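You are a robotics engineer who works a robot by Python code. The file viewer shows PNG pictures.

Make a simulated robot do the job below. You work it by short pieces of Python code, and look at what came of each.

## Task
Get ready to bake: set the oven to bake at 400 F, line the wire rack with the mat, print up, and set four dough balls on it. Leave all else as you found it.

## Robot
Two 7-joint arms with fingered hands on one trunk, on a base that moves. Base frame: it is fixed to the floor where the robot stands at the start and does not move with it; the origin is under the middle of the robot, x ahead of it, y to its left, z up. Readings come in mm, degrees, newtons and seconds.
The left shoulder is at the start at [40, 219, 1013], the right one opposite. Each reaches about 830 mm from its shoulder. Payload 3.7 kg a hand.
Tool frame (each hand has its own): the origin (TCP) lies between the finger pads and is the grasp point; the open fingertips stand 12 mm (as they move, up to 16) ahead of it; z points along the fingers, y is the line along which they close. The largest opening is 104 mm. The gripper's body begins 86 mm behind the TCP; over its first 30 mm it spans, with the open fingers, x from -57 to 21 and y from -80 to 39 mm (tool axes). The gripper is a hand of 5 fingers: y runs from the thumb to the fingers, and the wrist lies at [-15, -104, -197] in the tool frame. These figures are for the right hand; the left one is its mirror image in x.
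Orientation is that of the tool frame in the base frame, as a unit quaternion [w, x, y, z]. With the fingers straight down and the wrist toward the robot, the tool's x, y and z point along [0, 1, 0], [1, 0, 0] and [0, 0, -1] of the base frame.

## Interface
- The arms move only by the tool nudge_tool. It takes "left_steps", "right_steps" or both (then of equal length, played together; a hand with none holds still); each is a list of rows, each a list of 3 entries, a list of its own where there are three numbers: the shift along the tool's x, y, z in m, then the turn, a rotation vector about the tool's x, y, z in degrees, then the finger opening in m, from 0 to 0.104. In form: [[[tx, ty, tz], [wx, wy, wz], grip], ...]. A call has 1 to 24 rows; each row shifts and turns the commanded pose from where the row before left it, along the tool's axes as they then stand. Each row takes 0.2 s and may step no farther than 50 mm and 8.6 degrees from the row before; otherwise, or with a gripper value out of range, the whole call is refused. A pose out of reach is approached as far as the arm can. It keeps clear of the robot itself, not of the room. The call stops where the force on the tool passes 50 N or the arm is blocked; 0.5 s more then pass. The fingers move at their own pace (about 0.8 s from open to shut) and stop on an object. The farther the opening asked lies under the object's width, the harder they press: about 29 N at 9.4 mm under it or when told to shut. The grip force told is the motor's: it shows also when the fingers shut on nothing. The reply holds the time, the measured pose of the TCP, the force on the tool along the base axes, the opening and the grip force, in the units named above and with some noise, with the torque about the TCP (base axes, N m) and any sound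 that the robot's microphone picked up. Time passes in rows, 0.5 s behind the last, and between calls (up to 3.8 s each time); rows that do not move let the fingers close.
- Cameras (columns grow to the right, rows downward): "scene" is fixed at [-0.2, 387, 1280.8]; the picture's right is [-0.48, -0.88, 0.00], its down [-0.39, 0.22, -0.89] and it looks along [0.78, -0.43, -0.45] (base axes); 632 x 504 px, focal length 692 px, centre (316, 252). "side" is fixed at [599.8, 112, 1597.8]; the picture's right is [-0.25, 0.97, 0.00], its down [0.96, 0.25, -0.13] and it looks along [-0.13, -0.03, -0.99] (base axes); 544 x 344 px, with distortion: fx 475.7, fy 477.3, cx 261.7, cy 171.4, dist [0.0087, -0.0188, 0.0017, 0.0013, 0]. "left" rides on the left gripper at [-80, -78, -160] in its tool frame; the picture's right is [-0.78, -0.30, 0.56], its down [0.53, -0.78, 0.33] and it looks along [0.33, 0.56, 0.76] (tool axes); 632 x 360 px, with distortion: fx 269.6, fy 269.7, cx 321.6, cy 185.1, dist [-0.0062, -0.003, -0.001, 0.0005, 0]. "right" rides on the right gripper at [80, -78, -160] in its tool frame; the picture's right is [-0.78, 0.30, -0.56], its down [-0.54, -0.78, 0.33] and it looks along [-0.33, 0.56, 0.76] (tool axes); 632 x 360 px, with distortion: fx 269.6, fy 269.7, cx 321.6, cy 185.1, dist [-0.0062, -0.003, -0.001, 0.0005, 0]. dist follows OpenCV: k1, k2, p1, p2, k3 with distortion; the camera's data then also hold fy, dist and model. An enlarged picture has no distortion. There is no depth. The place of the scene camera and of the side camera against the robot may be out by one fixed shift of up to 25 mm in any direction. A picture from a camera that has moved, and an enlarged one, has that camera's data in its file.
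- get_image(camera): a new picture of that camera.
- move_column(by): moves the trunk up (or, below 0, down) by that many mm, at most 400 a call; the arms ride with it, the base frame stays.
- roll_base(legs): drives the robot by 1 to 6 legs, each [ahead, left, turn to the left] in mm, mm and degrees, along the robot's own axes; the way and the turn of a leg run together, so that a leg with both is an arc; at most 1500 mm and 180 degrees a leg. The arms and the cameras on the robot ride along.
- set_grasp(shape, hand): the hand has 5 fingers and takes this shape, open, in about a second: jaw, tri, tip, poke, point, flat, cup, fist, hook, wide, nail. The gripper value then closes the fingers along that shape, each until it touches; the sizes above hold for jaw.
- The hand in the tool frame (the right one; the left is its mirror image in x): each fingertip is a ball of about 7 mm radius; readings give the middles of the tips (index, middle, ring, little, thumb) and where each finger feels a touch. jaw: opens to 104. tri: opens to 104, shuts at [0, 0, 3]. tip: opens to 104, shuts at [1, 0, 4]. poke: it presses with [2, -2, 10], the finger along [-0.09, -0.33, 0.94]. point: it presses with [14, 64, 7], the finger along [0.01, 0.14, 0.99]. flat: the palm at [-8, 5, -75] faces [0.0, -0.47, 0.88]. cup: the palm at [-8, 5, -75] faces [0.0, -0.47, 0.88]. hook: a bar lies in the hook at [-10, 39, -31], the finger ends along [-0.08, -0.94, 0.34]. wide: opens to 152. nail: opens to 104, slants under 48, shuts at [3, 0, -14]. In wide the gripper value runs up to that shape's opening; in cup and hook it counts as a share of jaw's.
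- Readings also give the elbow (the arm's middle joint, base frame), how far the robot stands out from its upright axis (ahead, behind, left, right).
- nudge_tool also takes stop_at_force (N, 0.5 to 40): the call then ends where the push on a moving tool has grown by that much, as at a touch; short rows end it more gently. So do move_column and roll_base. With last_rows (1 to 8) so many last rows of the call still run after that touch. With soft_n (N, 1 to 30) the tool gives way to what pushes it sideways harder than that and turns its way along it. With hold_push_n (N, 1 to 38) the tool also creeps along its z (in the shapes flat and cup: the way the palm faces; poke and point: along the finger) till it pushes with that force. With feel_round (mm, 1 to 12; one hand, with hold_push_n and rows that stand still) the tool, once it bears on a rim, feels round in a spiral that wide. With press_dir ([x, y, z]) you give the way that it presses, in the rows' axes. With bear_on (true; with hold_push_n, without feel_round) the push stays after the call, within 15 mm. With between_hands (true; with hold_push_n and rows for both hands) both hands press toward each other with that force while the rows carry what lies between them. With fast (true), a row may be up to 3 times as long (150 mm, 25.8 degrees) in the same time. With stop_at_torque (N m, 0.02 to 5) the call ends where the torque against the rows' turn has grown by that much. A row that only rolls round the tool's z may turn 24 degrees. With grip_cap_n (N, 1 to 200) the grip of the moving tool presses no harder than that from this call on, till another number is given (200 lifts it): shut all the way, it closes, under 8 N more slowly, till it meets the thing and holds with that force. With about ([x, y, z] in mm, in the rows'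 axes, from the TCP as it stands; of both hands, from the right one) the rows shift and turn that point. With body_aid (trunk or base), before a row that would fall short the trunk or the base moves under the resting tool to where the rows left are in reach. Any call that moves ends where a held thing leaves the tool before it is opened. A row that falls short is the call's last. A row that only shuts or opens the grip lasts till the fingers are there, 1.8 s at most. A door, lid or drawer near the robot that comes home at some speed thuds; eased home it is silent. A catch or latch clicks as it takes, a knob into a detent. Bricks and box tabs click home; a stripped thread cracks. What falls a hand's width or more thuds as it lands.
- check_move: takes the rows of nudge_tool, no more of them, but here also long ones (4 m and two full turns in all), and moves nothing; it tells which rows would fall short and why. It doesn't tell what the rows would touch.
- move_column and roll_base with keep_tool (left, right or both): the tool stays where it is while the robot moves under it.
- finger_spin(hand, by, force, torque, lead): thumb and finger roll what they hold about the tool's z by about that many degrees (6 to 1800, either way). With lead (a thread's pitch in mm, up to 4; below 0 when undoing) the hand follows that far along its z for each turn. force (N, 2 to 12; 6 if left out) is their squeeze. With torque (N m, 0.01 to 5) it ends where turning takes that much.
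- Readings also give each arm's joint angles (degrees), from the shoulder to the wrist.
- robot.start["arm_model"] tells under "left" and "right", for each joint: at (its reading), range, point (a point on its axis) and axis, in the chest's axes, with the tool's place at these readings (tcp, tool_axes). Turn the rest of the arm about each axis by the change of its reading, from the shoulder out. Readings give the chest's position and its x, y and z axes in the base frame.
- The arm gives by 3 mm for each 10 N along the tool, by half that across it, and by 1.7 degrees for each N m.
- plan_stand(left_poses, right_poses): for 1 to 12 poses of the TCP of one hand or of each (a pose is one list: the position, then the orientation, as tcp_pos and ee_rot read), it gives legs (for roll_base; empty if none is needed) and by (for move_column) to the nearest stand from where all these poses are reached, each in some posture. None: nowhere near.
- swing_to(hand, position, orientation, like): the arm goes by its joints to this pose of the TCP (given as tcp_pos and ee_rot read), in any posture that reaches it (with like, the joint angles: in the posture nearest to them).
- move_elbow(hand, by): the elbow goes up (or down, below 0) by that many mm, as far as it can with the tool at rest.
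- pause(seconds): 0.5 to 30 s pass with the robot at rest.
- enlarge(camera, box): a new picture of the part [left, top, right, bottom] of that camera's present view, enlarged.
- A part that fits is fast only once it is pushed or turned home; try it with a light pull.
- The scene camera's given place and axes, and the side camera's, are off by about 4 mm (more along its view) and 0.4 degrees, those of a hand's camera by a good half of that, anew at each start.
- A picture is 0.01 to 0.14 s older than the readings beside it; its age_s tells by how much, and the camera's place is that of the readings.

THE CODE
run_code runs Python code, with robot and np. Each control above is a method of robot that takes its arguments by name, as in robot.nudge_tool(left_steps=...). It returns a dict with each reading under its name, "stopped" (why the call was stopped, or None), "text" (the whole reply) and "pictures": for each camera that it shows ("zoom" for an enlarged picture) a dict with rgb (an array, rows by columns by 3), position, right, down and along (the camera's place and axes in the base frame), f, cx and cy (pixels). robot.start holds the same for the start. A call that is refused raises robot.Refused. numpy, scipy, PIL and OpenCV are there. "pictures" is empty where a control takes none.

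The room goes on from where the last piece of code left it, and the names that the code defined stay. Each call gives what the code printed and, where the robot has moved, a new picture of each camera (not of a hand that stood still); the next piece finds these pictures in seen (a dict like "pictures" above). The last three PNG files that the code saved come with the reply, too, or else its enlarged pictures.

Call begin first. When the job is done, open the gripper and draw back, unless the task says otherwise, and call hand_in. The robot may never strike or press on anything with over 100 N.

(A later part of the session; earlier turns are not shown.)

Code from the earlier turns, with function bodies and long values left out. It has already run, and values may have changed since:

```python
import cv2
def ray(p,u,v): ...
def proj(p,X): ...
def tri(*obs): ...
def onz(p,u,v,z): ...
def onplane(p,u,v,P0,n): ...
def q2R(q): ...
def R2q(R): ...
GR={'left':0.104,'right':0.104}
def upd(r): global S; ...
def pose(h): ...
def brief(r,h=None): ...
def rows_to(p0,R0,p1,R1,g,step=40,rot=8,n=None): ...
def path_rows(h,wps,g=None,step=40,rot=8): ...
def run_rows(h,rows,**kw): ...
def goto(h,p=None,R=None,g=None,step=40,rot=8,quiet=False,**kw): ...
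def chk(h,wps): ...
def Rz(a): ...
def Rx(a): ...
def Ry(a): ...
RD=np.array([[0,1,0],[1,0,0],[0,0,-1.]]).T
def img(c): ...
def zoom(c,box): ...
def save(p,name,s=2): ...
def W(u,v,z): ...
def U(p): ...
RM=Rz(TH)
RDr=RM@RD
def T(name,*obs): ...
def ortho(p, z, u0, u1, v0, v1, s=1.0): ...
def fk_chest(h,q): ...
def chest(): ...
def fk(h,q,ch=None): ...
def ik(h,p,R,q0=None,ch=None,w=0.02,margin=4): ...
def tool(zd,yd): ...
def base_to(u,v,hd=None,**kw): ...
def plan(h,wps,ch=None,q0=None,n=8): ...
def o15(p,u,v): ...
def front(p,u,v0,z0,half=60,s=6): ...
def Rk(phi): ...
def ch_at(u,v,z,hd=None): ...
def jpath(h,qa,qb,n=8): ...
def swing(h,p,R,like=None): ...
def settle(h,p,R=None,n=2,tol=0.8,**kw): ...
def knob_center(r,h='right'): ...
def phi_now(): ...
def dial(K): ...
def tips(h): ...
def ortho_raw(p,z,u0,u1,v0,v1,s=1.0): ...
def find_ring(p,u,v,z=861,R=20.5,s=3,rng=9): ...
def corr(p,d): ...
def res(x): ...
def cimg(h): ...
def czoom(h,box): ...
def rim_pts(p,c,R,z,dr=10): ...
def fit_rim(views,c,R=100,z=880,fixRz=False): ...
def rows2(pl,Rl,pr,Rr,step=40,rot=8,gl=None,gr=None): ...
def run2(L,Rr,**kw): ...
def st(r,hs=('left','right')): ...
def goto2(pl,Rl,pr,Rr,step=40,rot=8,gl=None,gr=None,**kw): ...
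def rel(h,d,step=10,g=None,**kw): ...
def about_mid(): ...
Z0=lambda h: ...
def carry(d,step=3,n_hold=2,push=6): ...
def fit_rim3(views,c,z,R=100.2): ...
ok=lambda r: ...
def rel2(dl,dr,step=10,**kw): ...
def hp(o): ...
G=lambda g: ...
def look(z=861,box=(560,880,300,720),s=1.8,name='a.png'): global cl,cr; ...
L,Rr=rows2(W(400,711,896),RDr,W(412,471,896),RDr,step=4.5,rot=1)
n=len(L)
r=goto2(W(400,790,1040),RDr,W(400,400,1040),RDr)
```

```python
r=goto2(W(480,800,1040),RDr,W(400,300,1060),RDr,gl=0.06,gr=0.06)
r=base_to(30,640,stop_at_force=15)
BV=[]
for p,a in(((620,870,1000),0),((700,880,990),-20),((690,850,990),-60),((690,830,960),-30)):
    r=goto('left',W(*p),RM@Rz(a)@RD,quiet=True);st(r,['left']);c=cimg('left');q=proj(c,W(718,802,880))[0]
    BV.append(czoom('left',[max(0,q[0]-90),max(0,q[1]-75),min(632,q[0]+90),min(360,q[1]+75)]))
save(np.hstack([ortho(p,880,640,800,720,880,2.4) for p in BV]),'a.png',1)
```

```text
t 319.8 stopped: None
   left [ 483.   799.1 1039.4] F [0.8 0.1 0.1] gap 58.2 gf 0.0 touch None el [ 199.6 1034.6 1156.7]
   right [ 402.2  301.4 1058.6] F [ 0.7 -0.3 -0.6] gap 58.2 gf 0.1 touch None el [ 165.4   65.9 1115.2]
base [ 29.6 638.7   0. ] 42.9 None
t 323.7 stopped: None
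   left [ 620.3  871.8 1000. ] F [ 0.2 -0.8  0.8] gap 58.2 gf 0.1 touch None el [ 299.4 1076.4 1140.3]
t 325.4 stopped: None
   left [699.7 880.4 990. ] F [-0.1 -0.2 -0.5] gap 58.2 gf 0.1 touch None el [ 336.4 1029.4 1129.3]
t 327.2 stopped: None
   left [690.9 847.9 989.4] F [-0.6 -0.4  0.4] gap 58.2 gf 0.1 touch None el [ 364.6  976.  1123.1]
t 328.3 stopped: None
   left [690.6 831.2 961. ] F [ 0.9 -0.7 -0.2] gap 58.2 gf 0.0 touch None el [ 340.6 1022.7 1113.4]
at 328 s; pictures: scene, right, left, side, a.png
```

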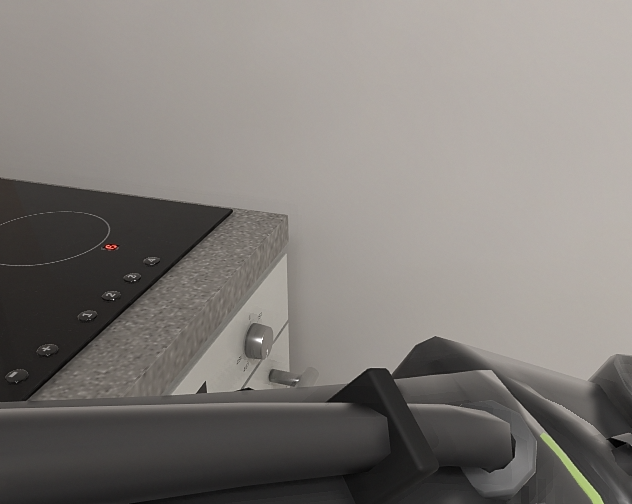

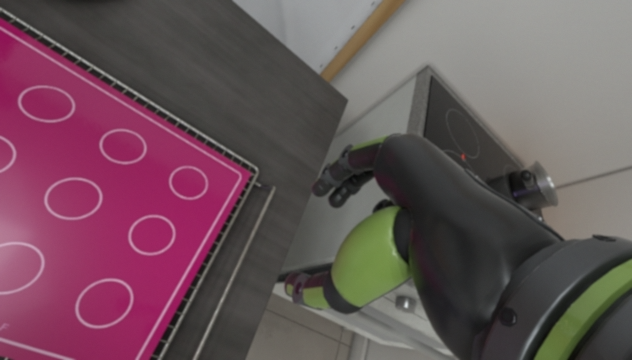

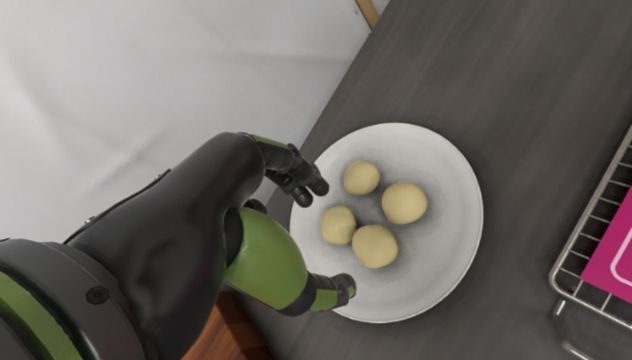

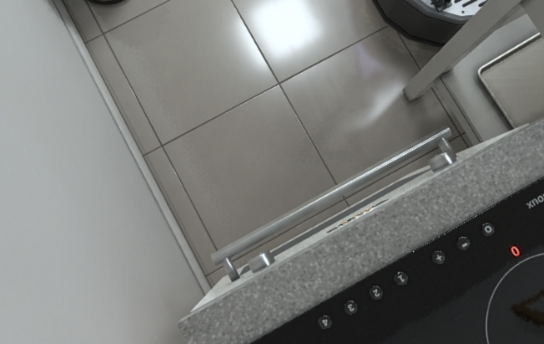

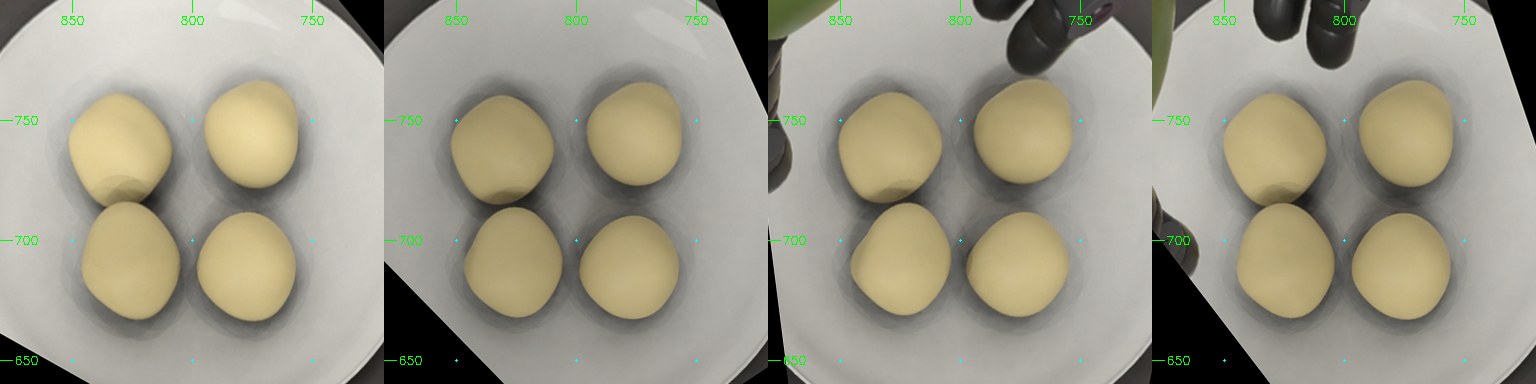

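```python
Balls={'A':(688.5,777.5,-52),'B':(738,830,-45),'C':(744,775,-10),'D':(691,826,-10)}
def over(k,z,g=0.053):
    u,v,a=Balls[k];R=RM@Rz(a)@RD
    goto('left',W(u,v,z),R,g=g,quiet=True)
    return R
R=over('A',930);R=over('A',912);print(U(pose('left')[0]),tips('left')[[0,1,4]])
u,v,a=Balls['A']
r=goto('left',W(u,v,882),R,step=4,quiet=True,stop_at_force=2.5);st(r,['left']);print(tips('left')[[0,1,4]])
Z=czoom('left',[230,130,430,330]);save(Z,'a.png',1.5)
```

```text
[688.8 778.2 911.2] [[701.6 746.3 907.2]
 [716.  756.  906.8]
 [667.2 805.9 907.8]]
t 332.2 stopped: None
   left [687.5 776.5 882.1] F [ 0.4 -0.6  0.6] gap 52.1 gf 0.1 touch None el [ 362.8  980.5 1068.3]
[[700.6 744.7 878.4]
 [714.9 754.5 878. ]
 [665.7 804.  878.4]]
at 332 s; pictures: scene, left, side, a.png
```

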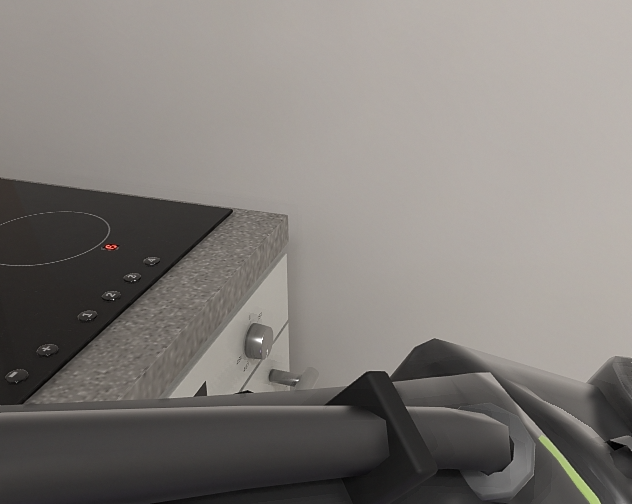

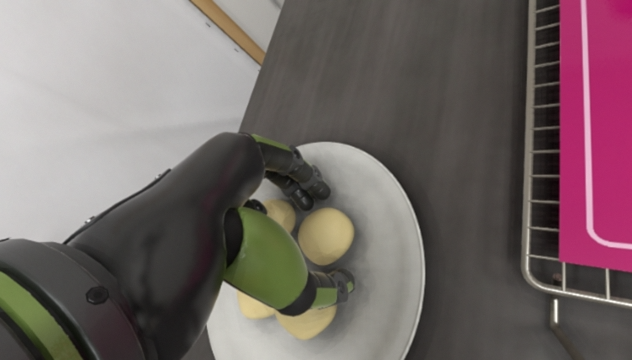

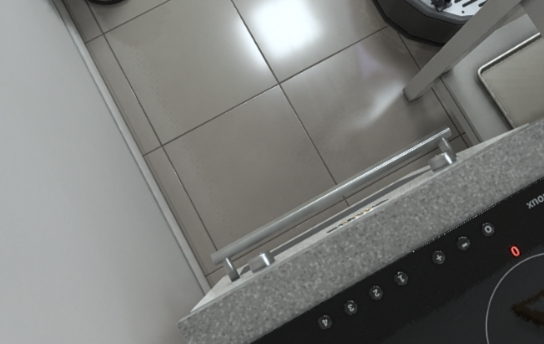

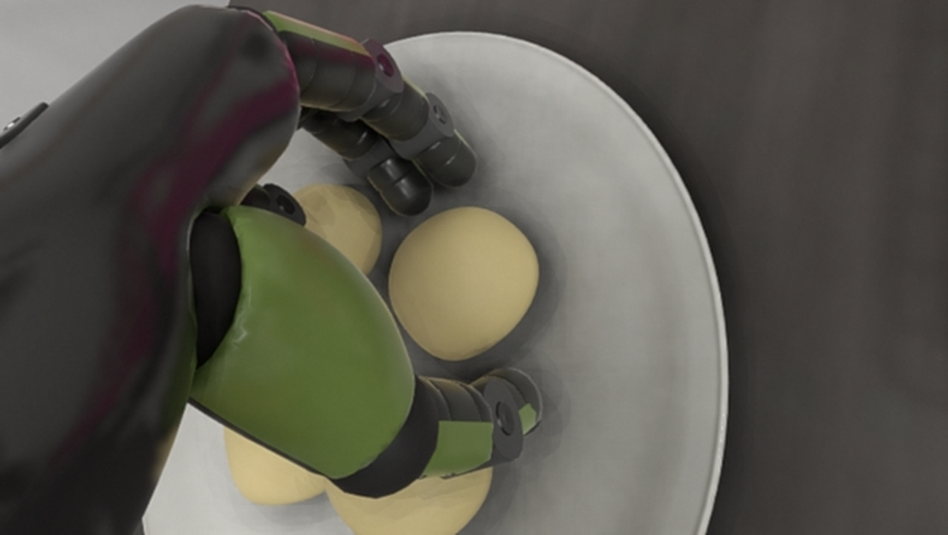

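```python
r=run_rows('left',[G(0.0)]*4,grip_cap_n=3);st(r,['left']);print(r['left_fingertips'])
r=run_rows('left',[G(0.0)]*3);st(r,['left']);print(r['left_fingertips'])
if r['left_grasp_force']>1.5 and r['left_finger_gap']>20:
    r=rel('left',(0,0,12),step=3);r=rel('left',(0,0,45),step=8);st(r,['left'])
Z=czoom('left',[230,130,430,330]);save(Z,'a.png',1.5)
```

```text
t 334.1 stopped: None
   left [687.4 776.5 882.4] F [ 0.2 -0.   0.1] gap 12.4 gf 0.1 touch None el [ 362.8  980.5 1068.3]
[[-9.3, 9.8, 4.8], [8.2, 9.3, 5.5], [24.6, -6.7, -55.1], [37.7, -8.2, -61.9], [0.6, -23.6, 2.9]]
t 335.2 stopped: None
   left [687.3 776.6 882.4] F [ 0.3 -0.1  0.6] gap 5.3 gf 2.9 touch None el [ 362.8  980.5 1068.3]
[[-8.9, 2.8, 4.5], [7.6, 3.7, 4.9], [24.0, -5.5, -59.9], [36.6, -8.0, -65.8], [0.3, -22.0, 3.3]]
at 335 s; pictures: scene, left, side, a.png
```

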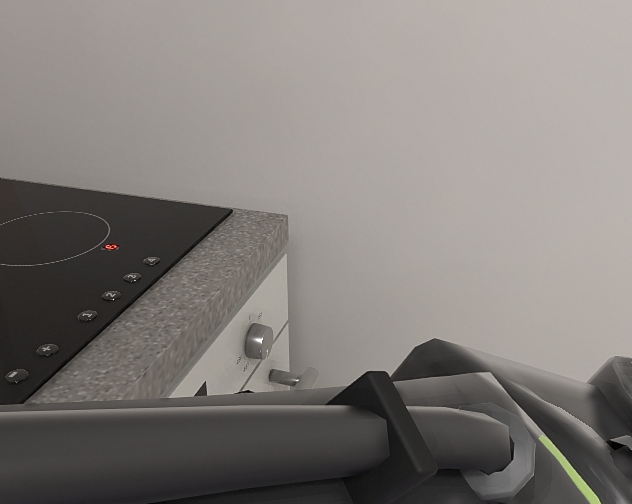

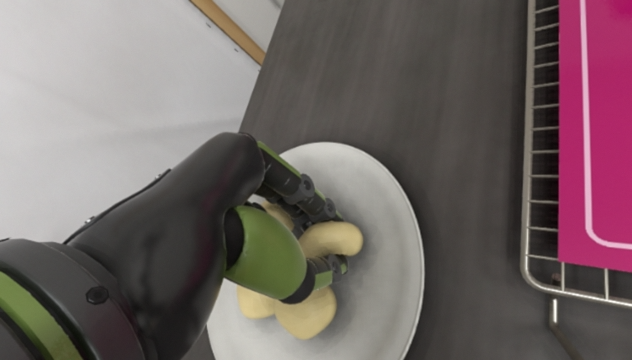

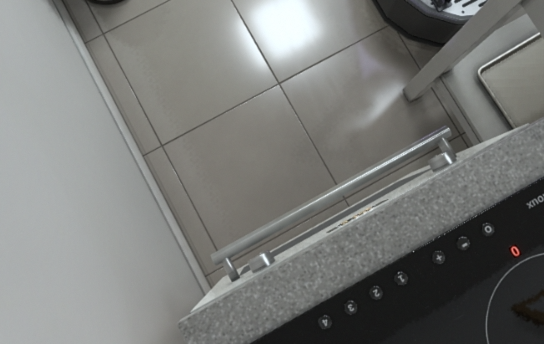

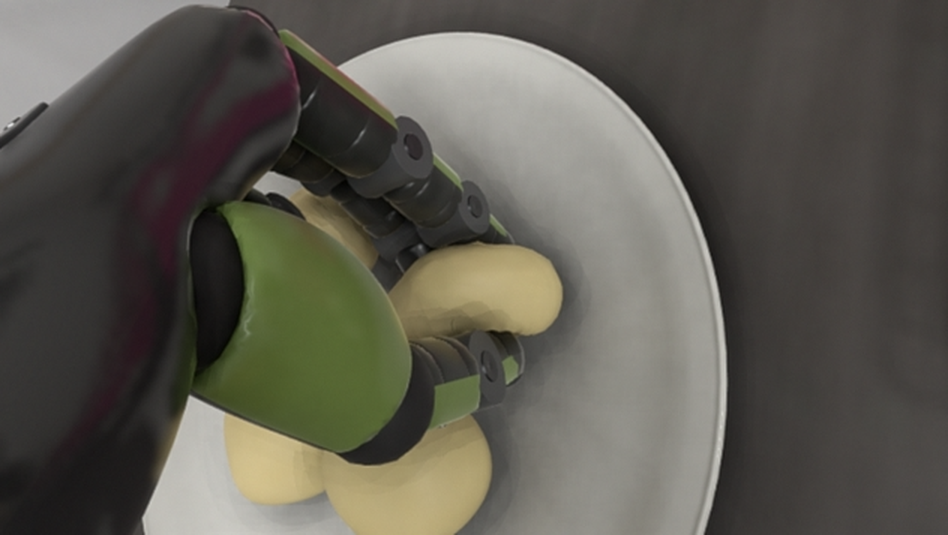

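```python
r=run_rows('left',[G(0.02),G(0.035),G(0.05),G(0.053),G(0.053)]);st(r,['left'])
Z=czoom('left',[230,130,430,330]);save(Z,'a.png',1.5)
r=upd(robot.pause(seconds=5))
Z=czoom('left',[230,130,430,330]);save(Z,'b.png',1.5)
```

```text
t 338.0 stopped: None
   left [687.3 776.7 882.1] F [0.  0.1 0.2] gap 52.3 gf 0.2 touch None el [ 362.8  980.5 1068.3]
at 343 s; pictures: scene, left, side, a.png, b.png
```

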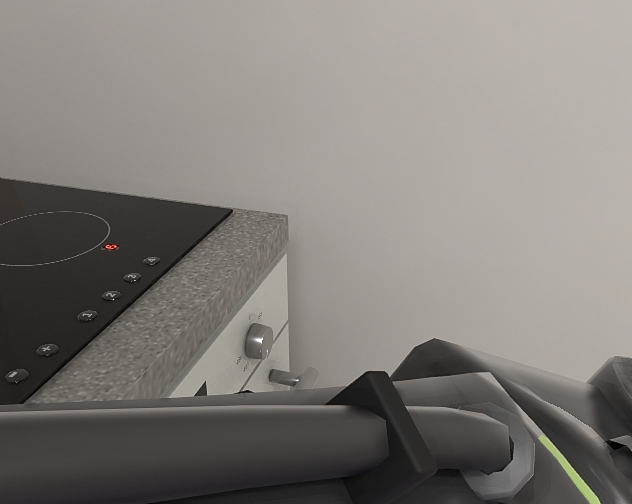

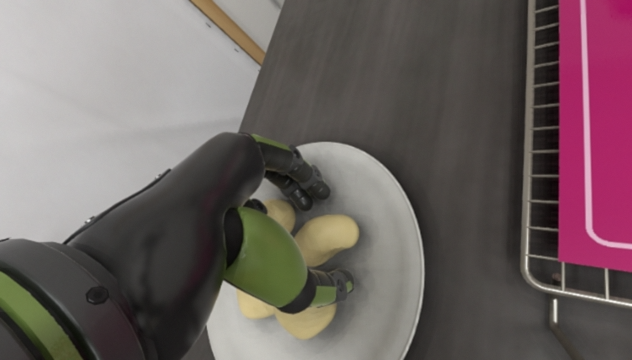

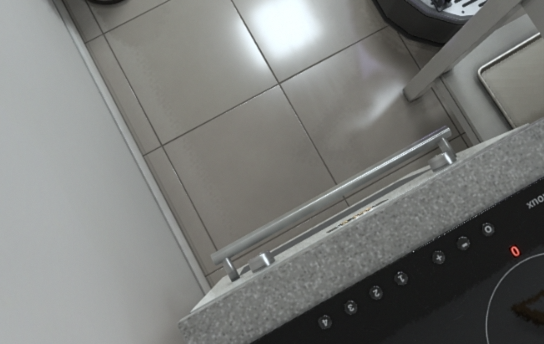

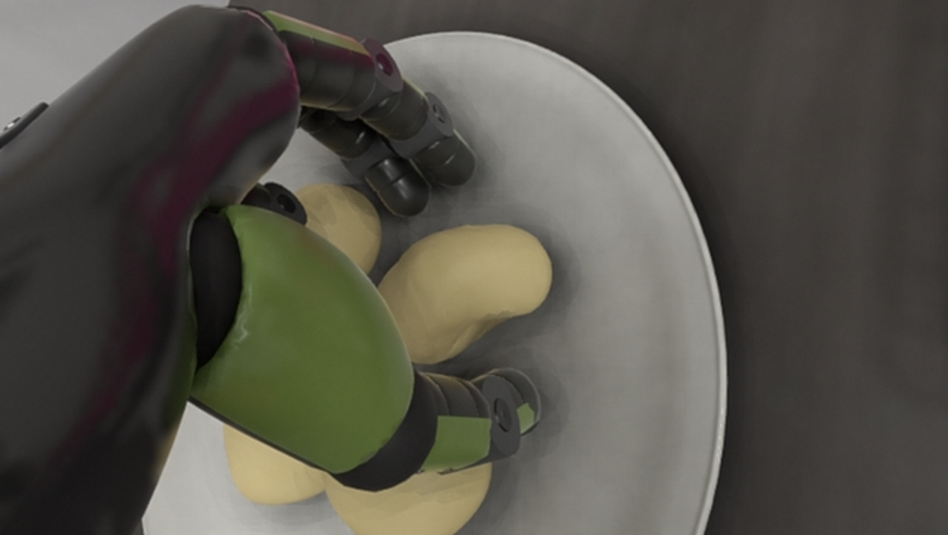

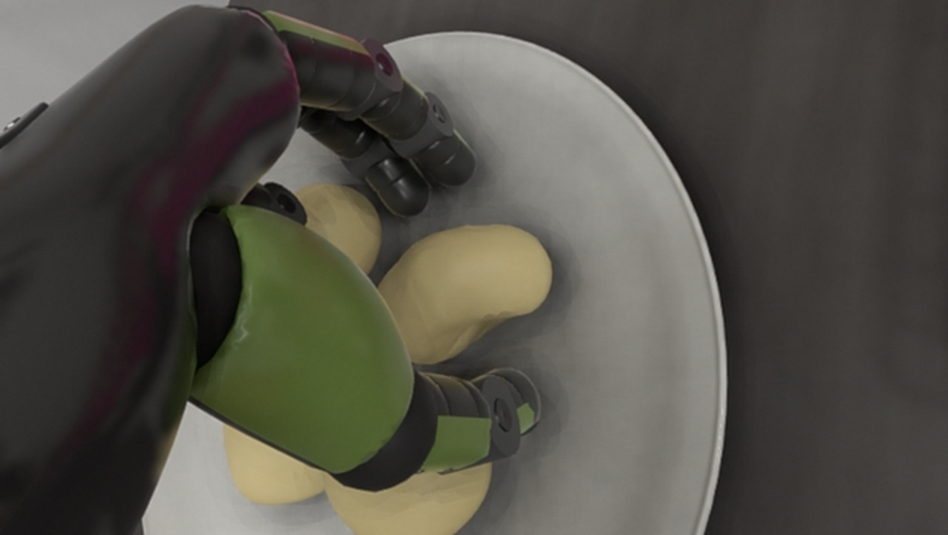

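```python
r=rel('left',(0,0,40),step=8)
def view_plate(c0=(718,802),poses=(((700,880,990),-20),((690,830,960),-30)),half=80,z=880,name='a.png'):
    out=[]
    for p,a in poses:
        r=goto('left',W(*p),RM@Rz(a)@RD,quiet=True);c=cimg('left');q=proj(c,W(c0[0],c0[1],z))[0]
        out.append(czoom('left',[max(0,q[0]-90),max(0,q[1]-75),min(632,q[0]+90),min(360,q[1]+75)]))
    save(np.hstack([ortho(p,z,c0[0]-half,c0[0]+half,c0[1]-half,c0[1]+half,3.5) for p in out]),name,1);return out
BV2=view_plate(poses=(((690,830,960),-30),((700,880,990),-20)))
```

```text
at 346 s; pictures: scene, left, side, a.png
```

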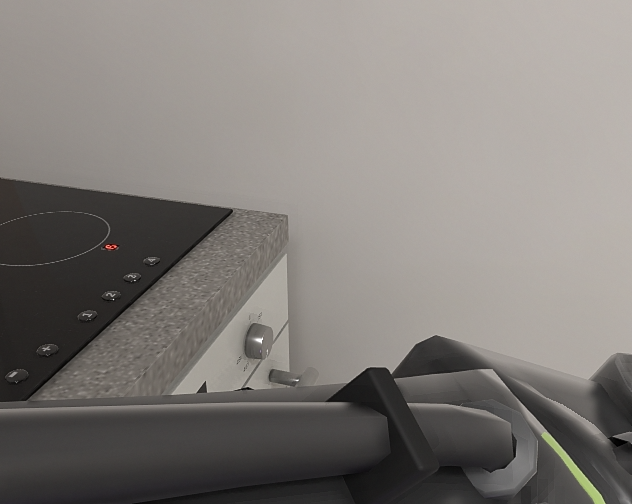

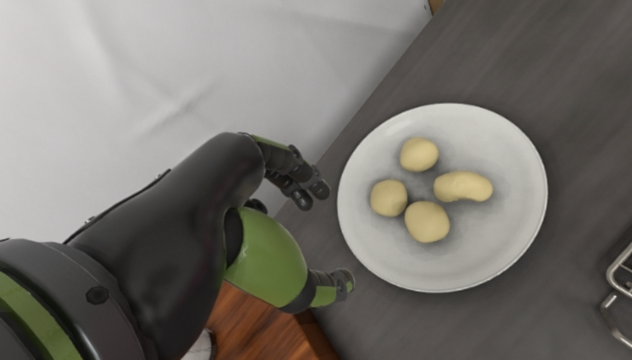

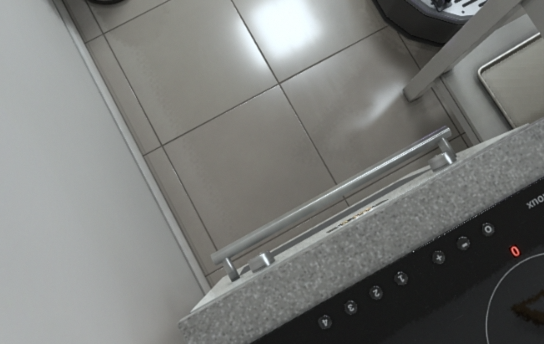

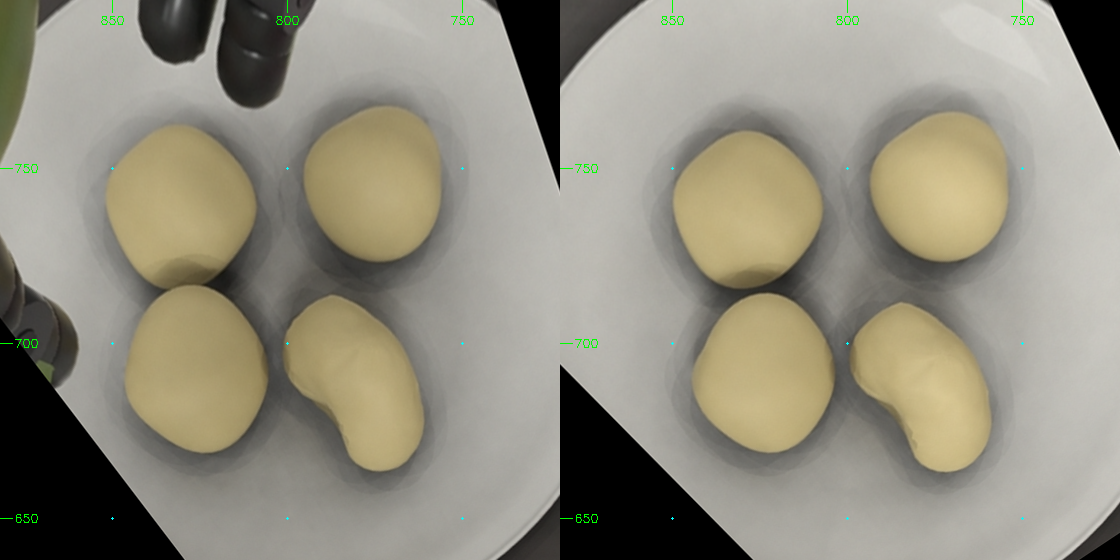

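```python
Balls['B']=(738,830,-38)
def descend(k,z=880,g=0.053):
    u,v,a=Balls[k]
    R=over(k,935,g);R=over(k,910,g)
    r=goto('left',W(u,v,z),R,step=4,quiet=True,stop_at_force=2.5);st(r,['left']);print(tips('left')[[0,1,4]]);return r
r=descend('B')
for g in(0.046,0.042,0.038,0.034):
    r=run_rows('left',[G(g)],grip_cap_n=1);print(g,r['left_finger_gap'],r['left_grasp_force'],r.get('left_touch'),[t[1] for t in r['left_fingertips']],r['stopped'])
    if r['left_finger_gap']<g*1000-4: break
Z=czoom('left',[250,160,390,300]);save(Z,'a.png',1.5)
```

```text
t 350.9 stopped: None
   left [737.9 830.9 879.4] F [ 0.7 -0.8  0.7] gap 52.3 gf 0.1 touch None el [ 372.9  953.3 1072. ]
[[758.2 803.5 875.3]
 [770.4 816.8 875.1]
 [711.2 850.6 876. ]]
0.046 46.9 0.0 None [30.0, 31.0, -7.1, -8.0, -30.3] None
0.042 42.4 0.0 None [26.9, 27.6, -7.1, -8.0, -29.7] None
0.038 39.0 0.1 None [27.4, 26.6, -7.1, -8.0, -25.8] None
0.034 37.9 0.9 None [24.6, 26.6, -7.1, -7.9, -25.8] None
at 355 s; pictures: scene, left, side, a.png
```

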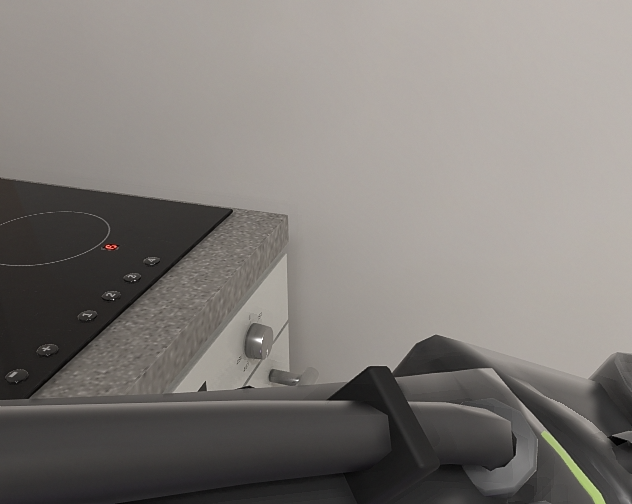

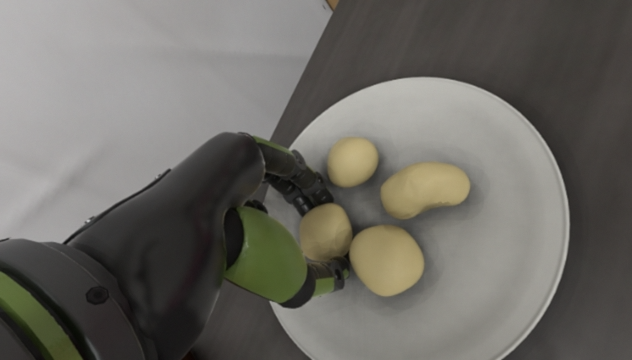

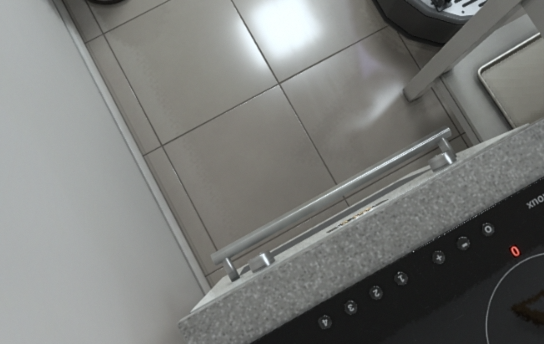

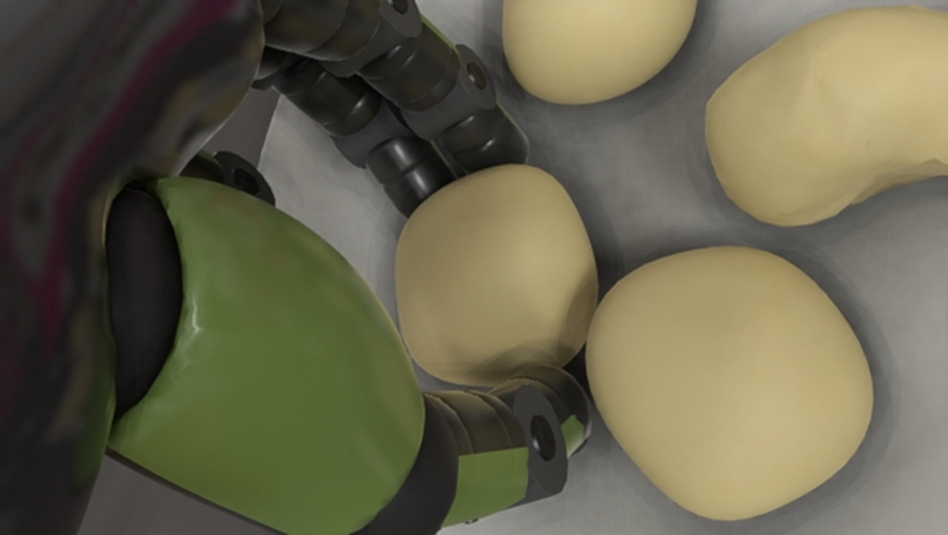

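```python
r=run_rows('left',[G(0.034)]*3);print(r['left_finger_gap'],r['left_grasp_force'],[t[1] for t in r['left_fingertips']])
r=rel('left',(0,0,10),step=2);st(r,['left']);print([t[1] for t in r['left_fingertips']])
Z=czoom('left',[250,160,390,300]);save(Z,'a.png',1.5)
```

```text
37.9 1.1 [24.6, 26.6, -7.1, -7.9, -25.8]
t 357.0 stopped: stopped in row 5 (left hand): the held thing left the tool; the commanded pose is now the measured one
   left [738.9 831.6 886.5] F [-0.1  0.6 -0.1] gap 36.0 gf 1.0 touch None el [ 372.   951.8 1078.2]
   ! stopped in row 5 (left hand): the held thing left the tool; the commanded pose is now the measured one
[24.6, 25.9, -6.7, -8.2, -24.9]
at 357 s; pictures: scene, left, side, a.png
```

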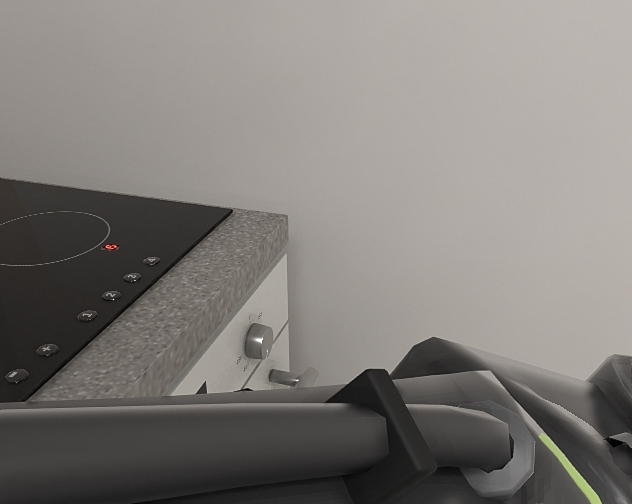

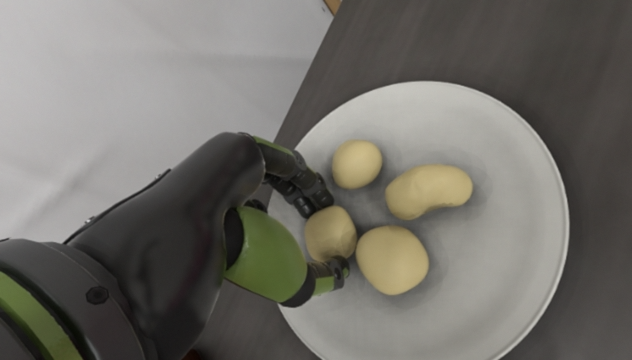

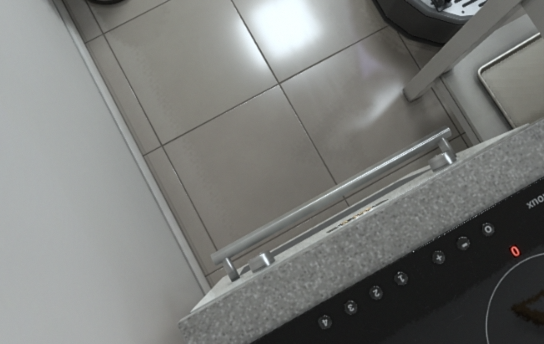

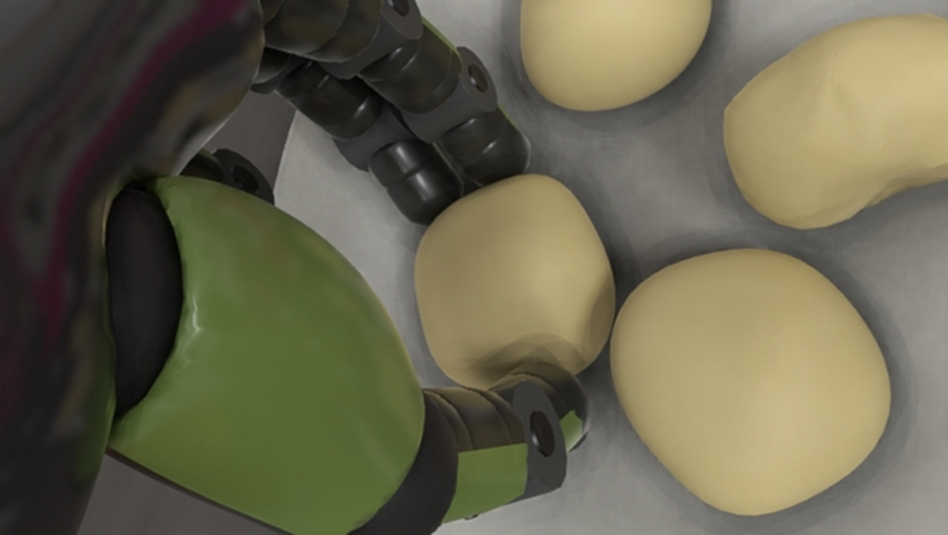

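```python
r=run_rows('left',[G(0.046)]*2)
r=goto('left',W(738,830,879.5),step=3,quiet=True,stop_at_force=2.5);print(U(pose('left')[0]))
for g in(0.040,0.035,0.031):
    r=run_rows('left',[G(g)],grip_cap_n=1.5);print(g,r['left_finger_gap'],r['left_grasp_force'],r.get('left_touch'),[t[1] for t in r['left_fingertips']],r['stopped'])
    if r['left_finger_gap']<g*1000-4: break
Z=czoom('left',[250,160,390,300]);save(Z,'a.png',1.5)
```

```text
[738.1 830.2 879.3]
0.04 41.8 0.1 None [27.4, 27.9, -6.0, -7.3, -27.2] None
0.035 36.8 1.3 None [25.8, 25.8, -7.3, -8.1, -24.3] None
0.031 33.4 1.4 None [23.7, 25.0, -7.0, -8.9, -22.5] None
at 362 s; pictures: scene, left, side, a.png
```

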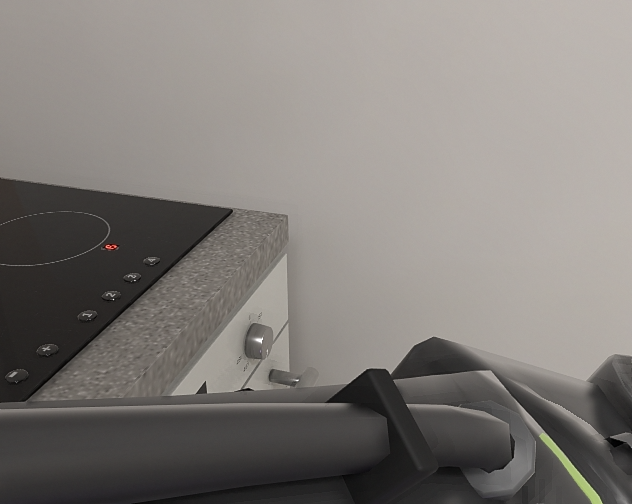

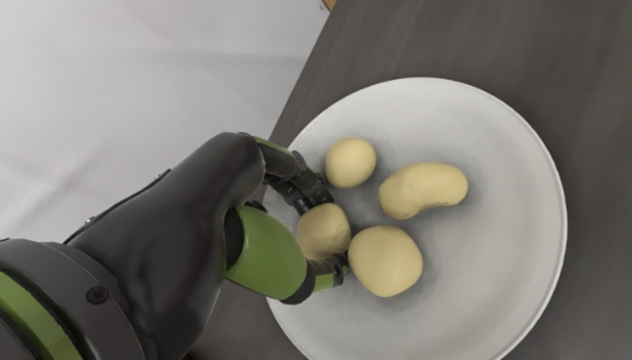

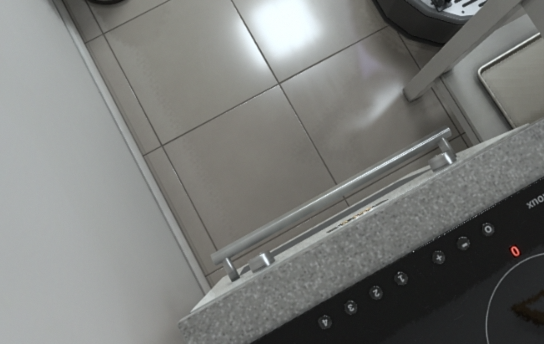

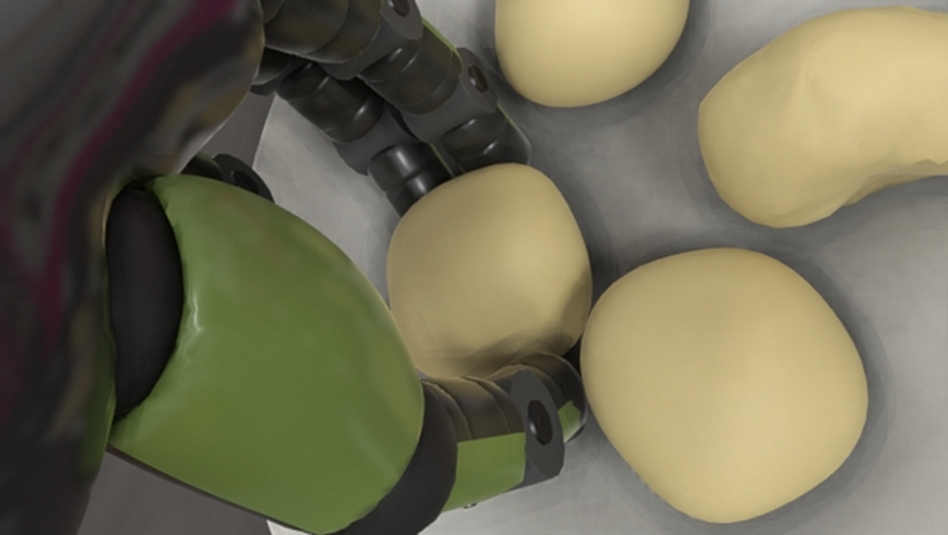

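```python
r=rel('left',(0,0,12),step=2);st(r,['left']);print([t[1] for t in r['left_fingertips']])
Z=czoom('left',[250,160,390,300]);save(Z,'a.png',1.5)
```

```text
t 363.4 stopped: None
   left [738.6 829.1 889. ] F [-0.6 -0.2 -0.5] gap 29.2 gf 0.8 touch None el [ 373.5  951.7 1079.8]
[23.6, 22.8, -7.1, -7.4, -22.5]
at 363 s; pictures: scene, left, side, a.png
```

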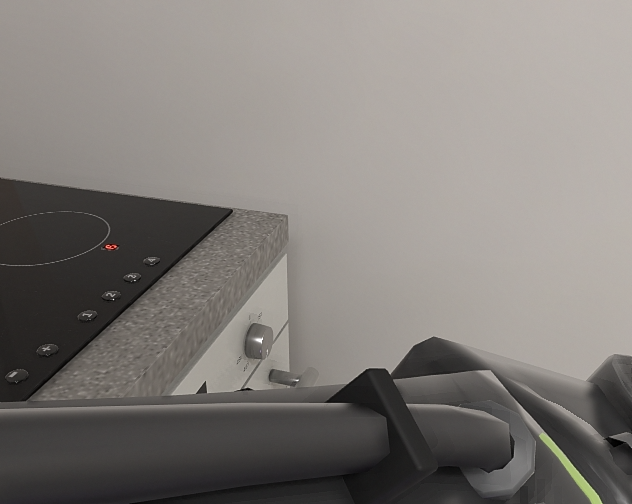

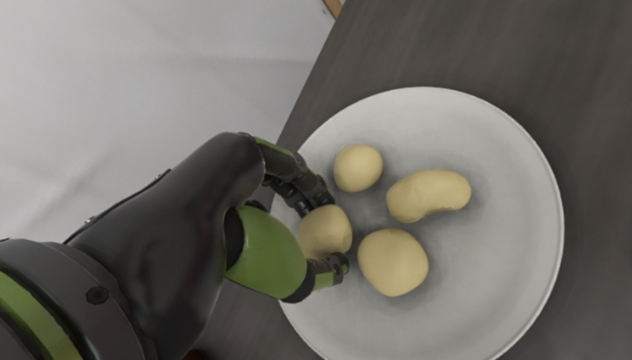

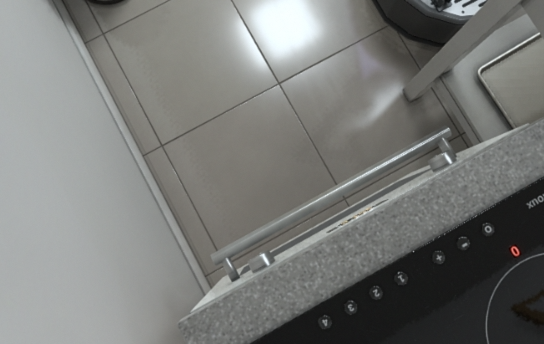

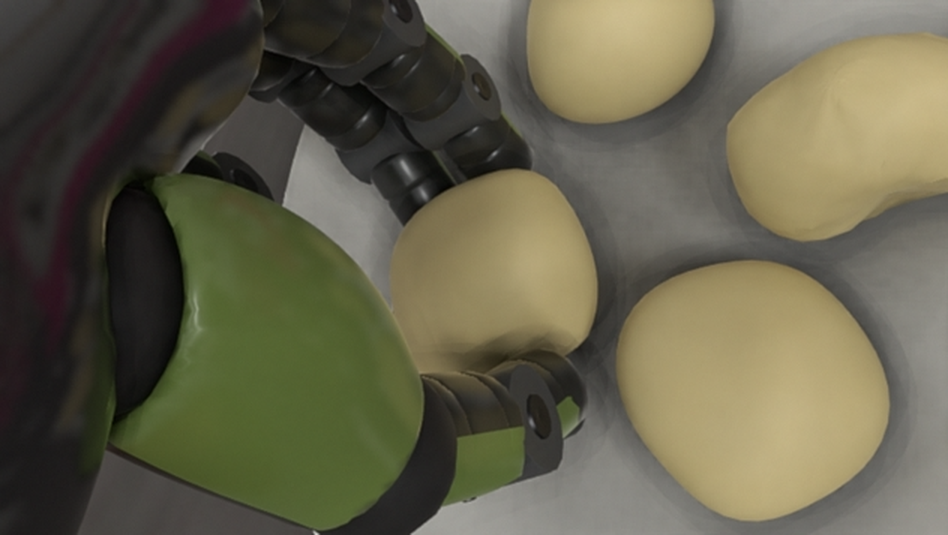

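```python
def ballpos():
    p=robot.enlarge(camera='left',box=[270,180,380,290])['pictures']['zoom'];a=p['rgb'].astype(int)
    m=((a[...,0]-a[...,2]>35)&(a[...,0]>a[...,1])&(a[...,1]>a[...,2]+25)).astype(np.uint8)
    m=cv2.morphologyEx(m,cv2.MORPH_OPEN,np.ones((5,5),np.uint8))
    n,lab,stt,cen=cv2.connectedComponentsWithStats(m)
    if n<2: return None
    H,Wd=m.shape;k=1+np.argmin(np.linalg.norm(cen[1:]-[Wd/2,H/2],axis=1)+1e3*(stt[1:,4]<2000))
    return np.round(cen[k]/Wd*110+[270,180],1),int(stt[k,4]*(110/Wd)**2)
print(ballpos())
r=rel('left',(0,0,12),step=3);st(r,['left']);print(ballpos())
r=upd(robot.pause(seconds=3));st(r,['left']);print(ballpos())
Z=czoom('left',[250,160,390,300]);save(Z,'a.png',1.5)
```

```text
(array([324.8, 208.9]), 683)
t 364.6 stopped: None
   left [739.  830.4 902. ] F [-1.1  0.2 -1.6] gap 29.2 gf 0.3 touch None el [ 369.9  951.  1085.1]
(array([324.9, 209. ]), 697)
t 367.6 stopped: None
   left [739.  830.3 901.9] F [-0.  -0.  -0.3] gap 29.1 gf 0.8 touch None el [ 369.9  951.  1085.1]
(array([325.1, 209. ]), 687)
at 368 s; pictures: scene, left, side, a.png
```

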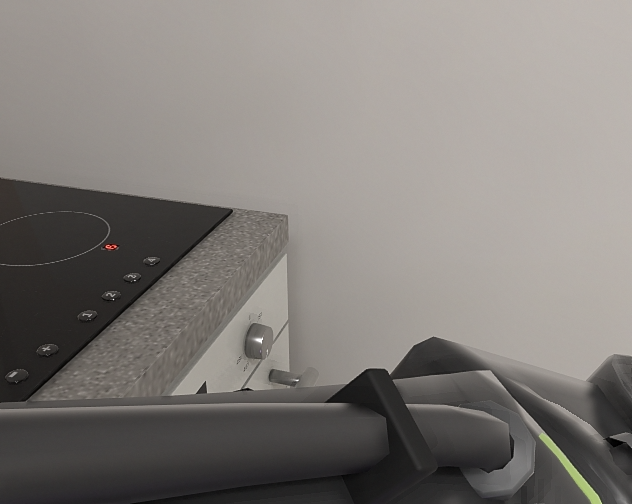

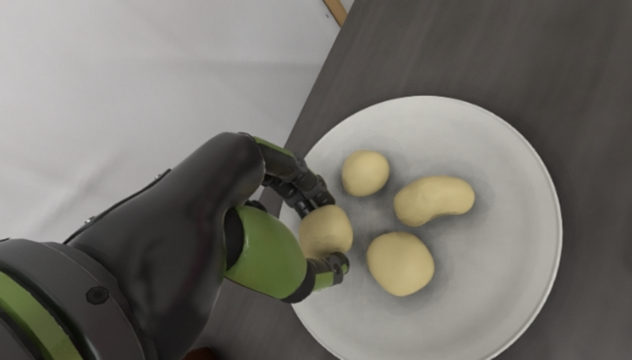

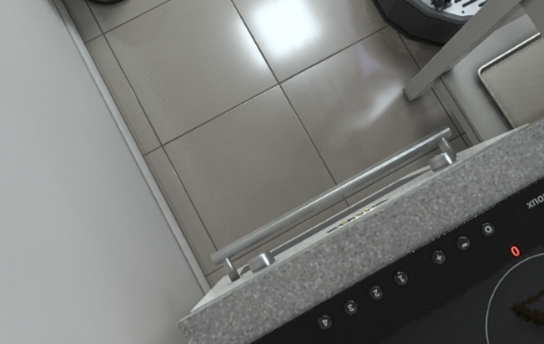

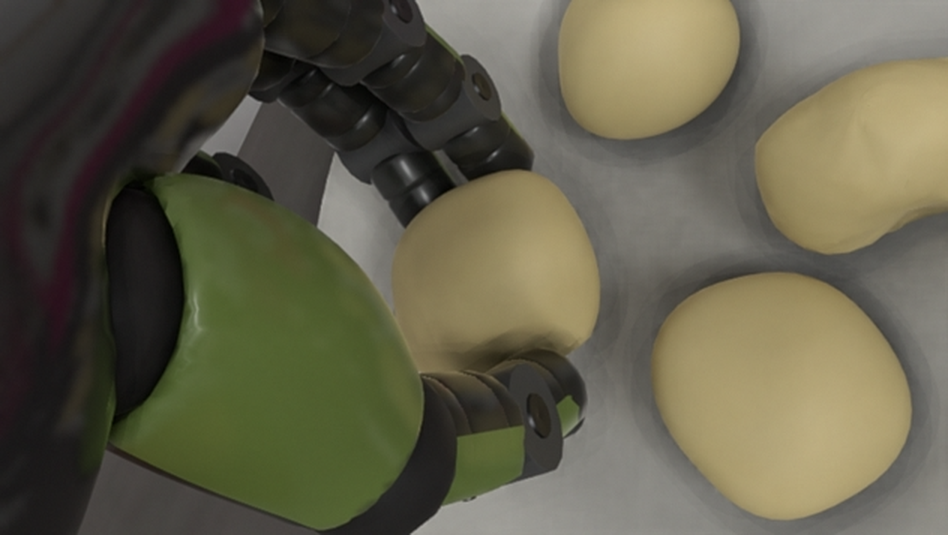

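```python
r=goto('right',W(420,200,1060),RDr,quiet=True);st(r,['right'])
RINGS=[(444,474),(443,550),(442,627),(440,704)]
print(chk('left',[(W(739,830,935),None),(W(560,680,935),None),(W(444,474,925),None),(W(444,474,900),None)]).split('\n')[0])
def transfer(ring,yaw=None):
    R=None if yaw is None else RM@Rz(yaw)@RD
    p=U(pose('left')[0])
    r=goto('left',W(p[0],p[1],932),step=6,quiet=True)
    if r['stopped']: st(r,['left']);return r
    r=goto('left',W(540,680,932),R,step=14,rot=3,quiet=True);st(r,['left']);print(ballpos())
    if r['stopped']: return r
    r=goto('left',W(ring[0],ring[1],915),R,step=14,quiet=True);st(r,['left']);print(ballpos());return r
r=transfer(RINGS[0])
```

```text
t 369.7 stopped: None
   right [ 422.1  201.9 1060.5] F [-0.5  0.8 -0.1] gap 58.2 gf 0.1 touch None el [  72.1  101.9 1112.8]
every row is in reach
t 375.4 stopped: None
   left [538.7 680.7 933.2] F [-0.6 -0.3 -0.9] gap 29.1 gf 0.4 touch None el [ 339.8 1026.1 1100.1]
(array([323.3, 209.9]), 751)
t 379.4 stopped: None
   left [445.  473.2 913.7] F [ 0.3  0.9 -0.1] gap 29.1 gf 0.7 touch None el [ 387.4  845.  1098.4]
(array([323.9, 210. ]), 746)
at 379 s; pictures: scene, right, left, side, 407_zoom.png, 409_zoom.png
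```

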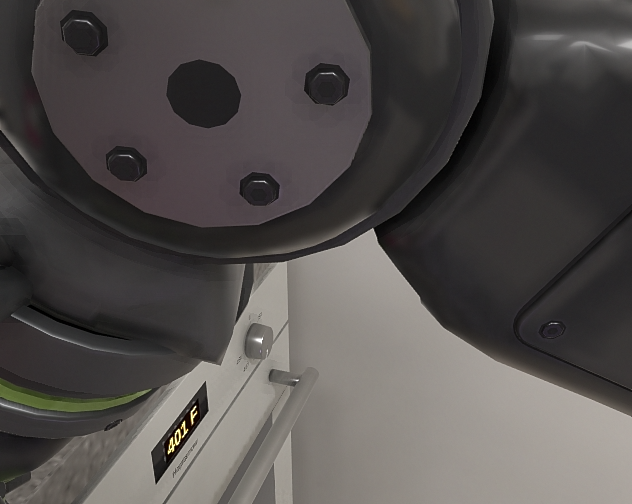

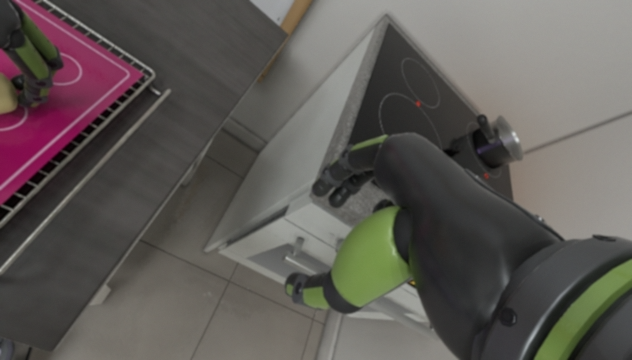

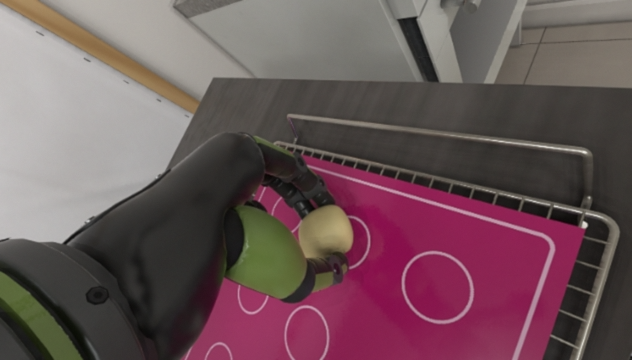

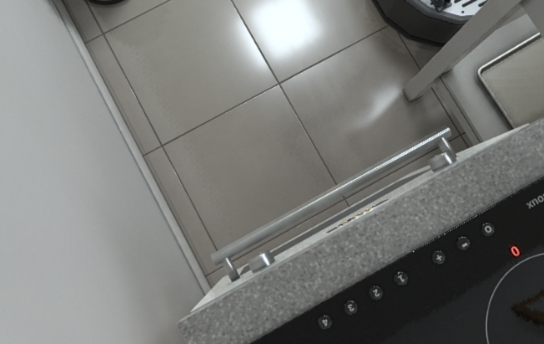

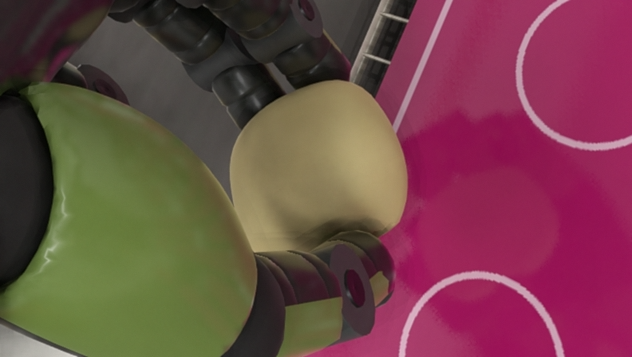

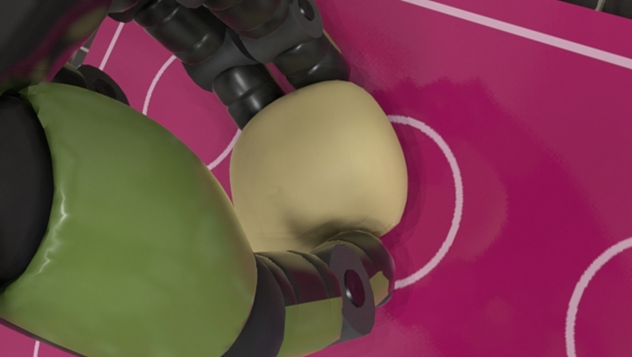

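```python
def place(ring,z=900):
    r=goto('left',W(ring[0],ring[1],z),step=2,quiet=True);st(r,['left'])
    g0=GR['left']
    r=run_rows('left',[G(g0)]*2+[G(g0+0.006),G(g0+0.012),G(g0+0.018),G(0.056),G(0.056)]);st(r,['left'])
    r=rel('left',(0,0,50),step=8)
    return r
r=place(RINGS[0])
c=cimg('left');q=proj(c,W(444,474,900))[0]
Z=czoom('left',[q[0]-60,q[1]-50,q[0]+60,q[1]+50]);save(Z,'a.png',1.5)
```

```text
t 381.0 stopped: None
   left [442.9 474.5 901.5] F [-0.9  0.   0. ] gap 29.1 gf 0.6 touch None el [ 385.4  845.9 1091.1]
t 383.5 stopped: None
   left [443.1 474.6 901.8] F [ 0.   0.  -0.1] gap 54.3 gf 0.1 touch None el [ 388.   847.2 1094.6]
at 385 s; pictures: scene, left, side, a.png
```

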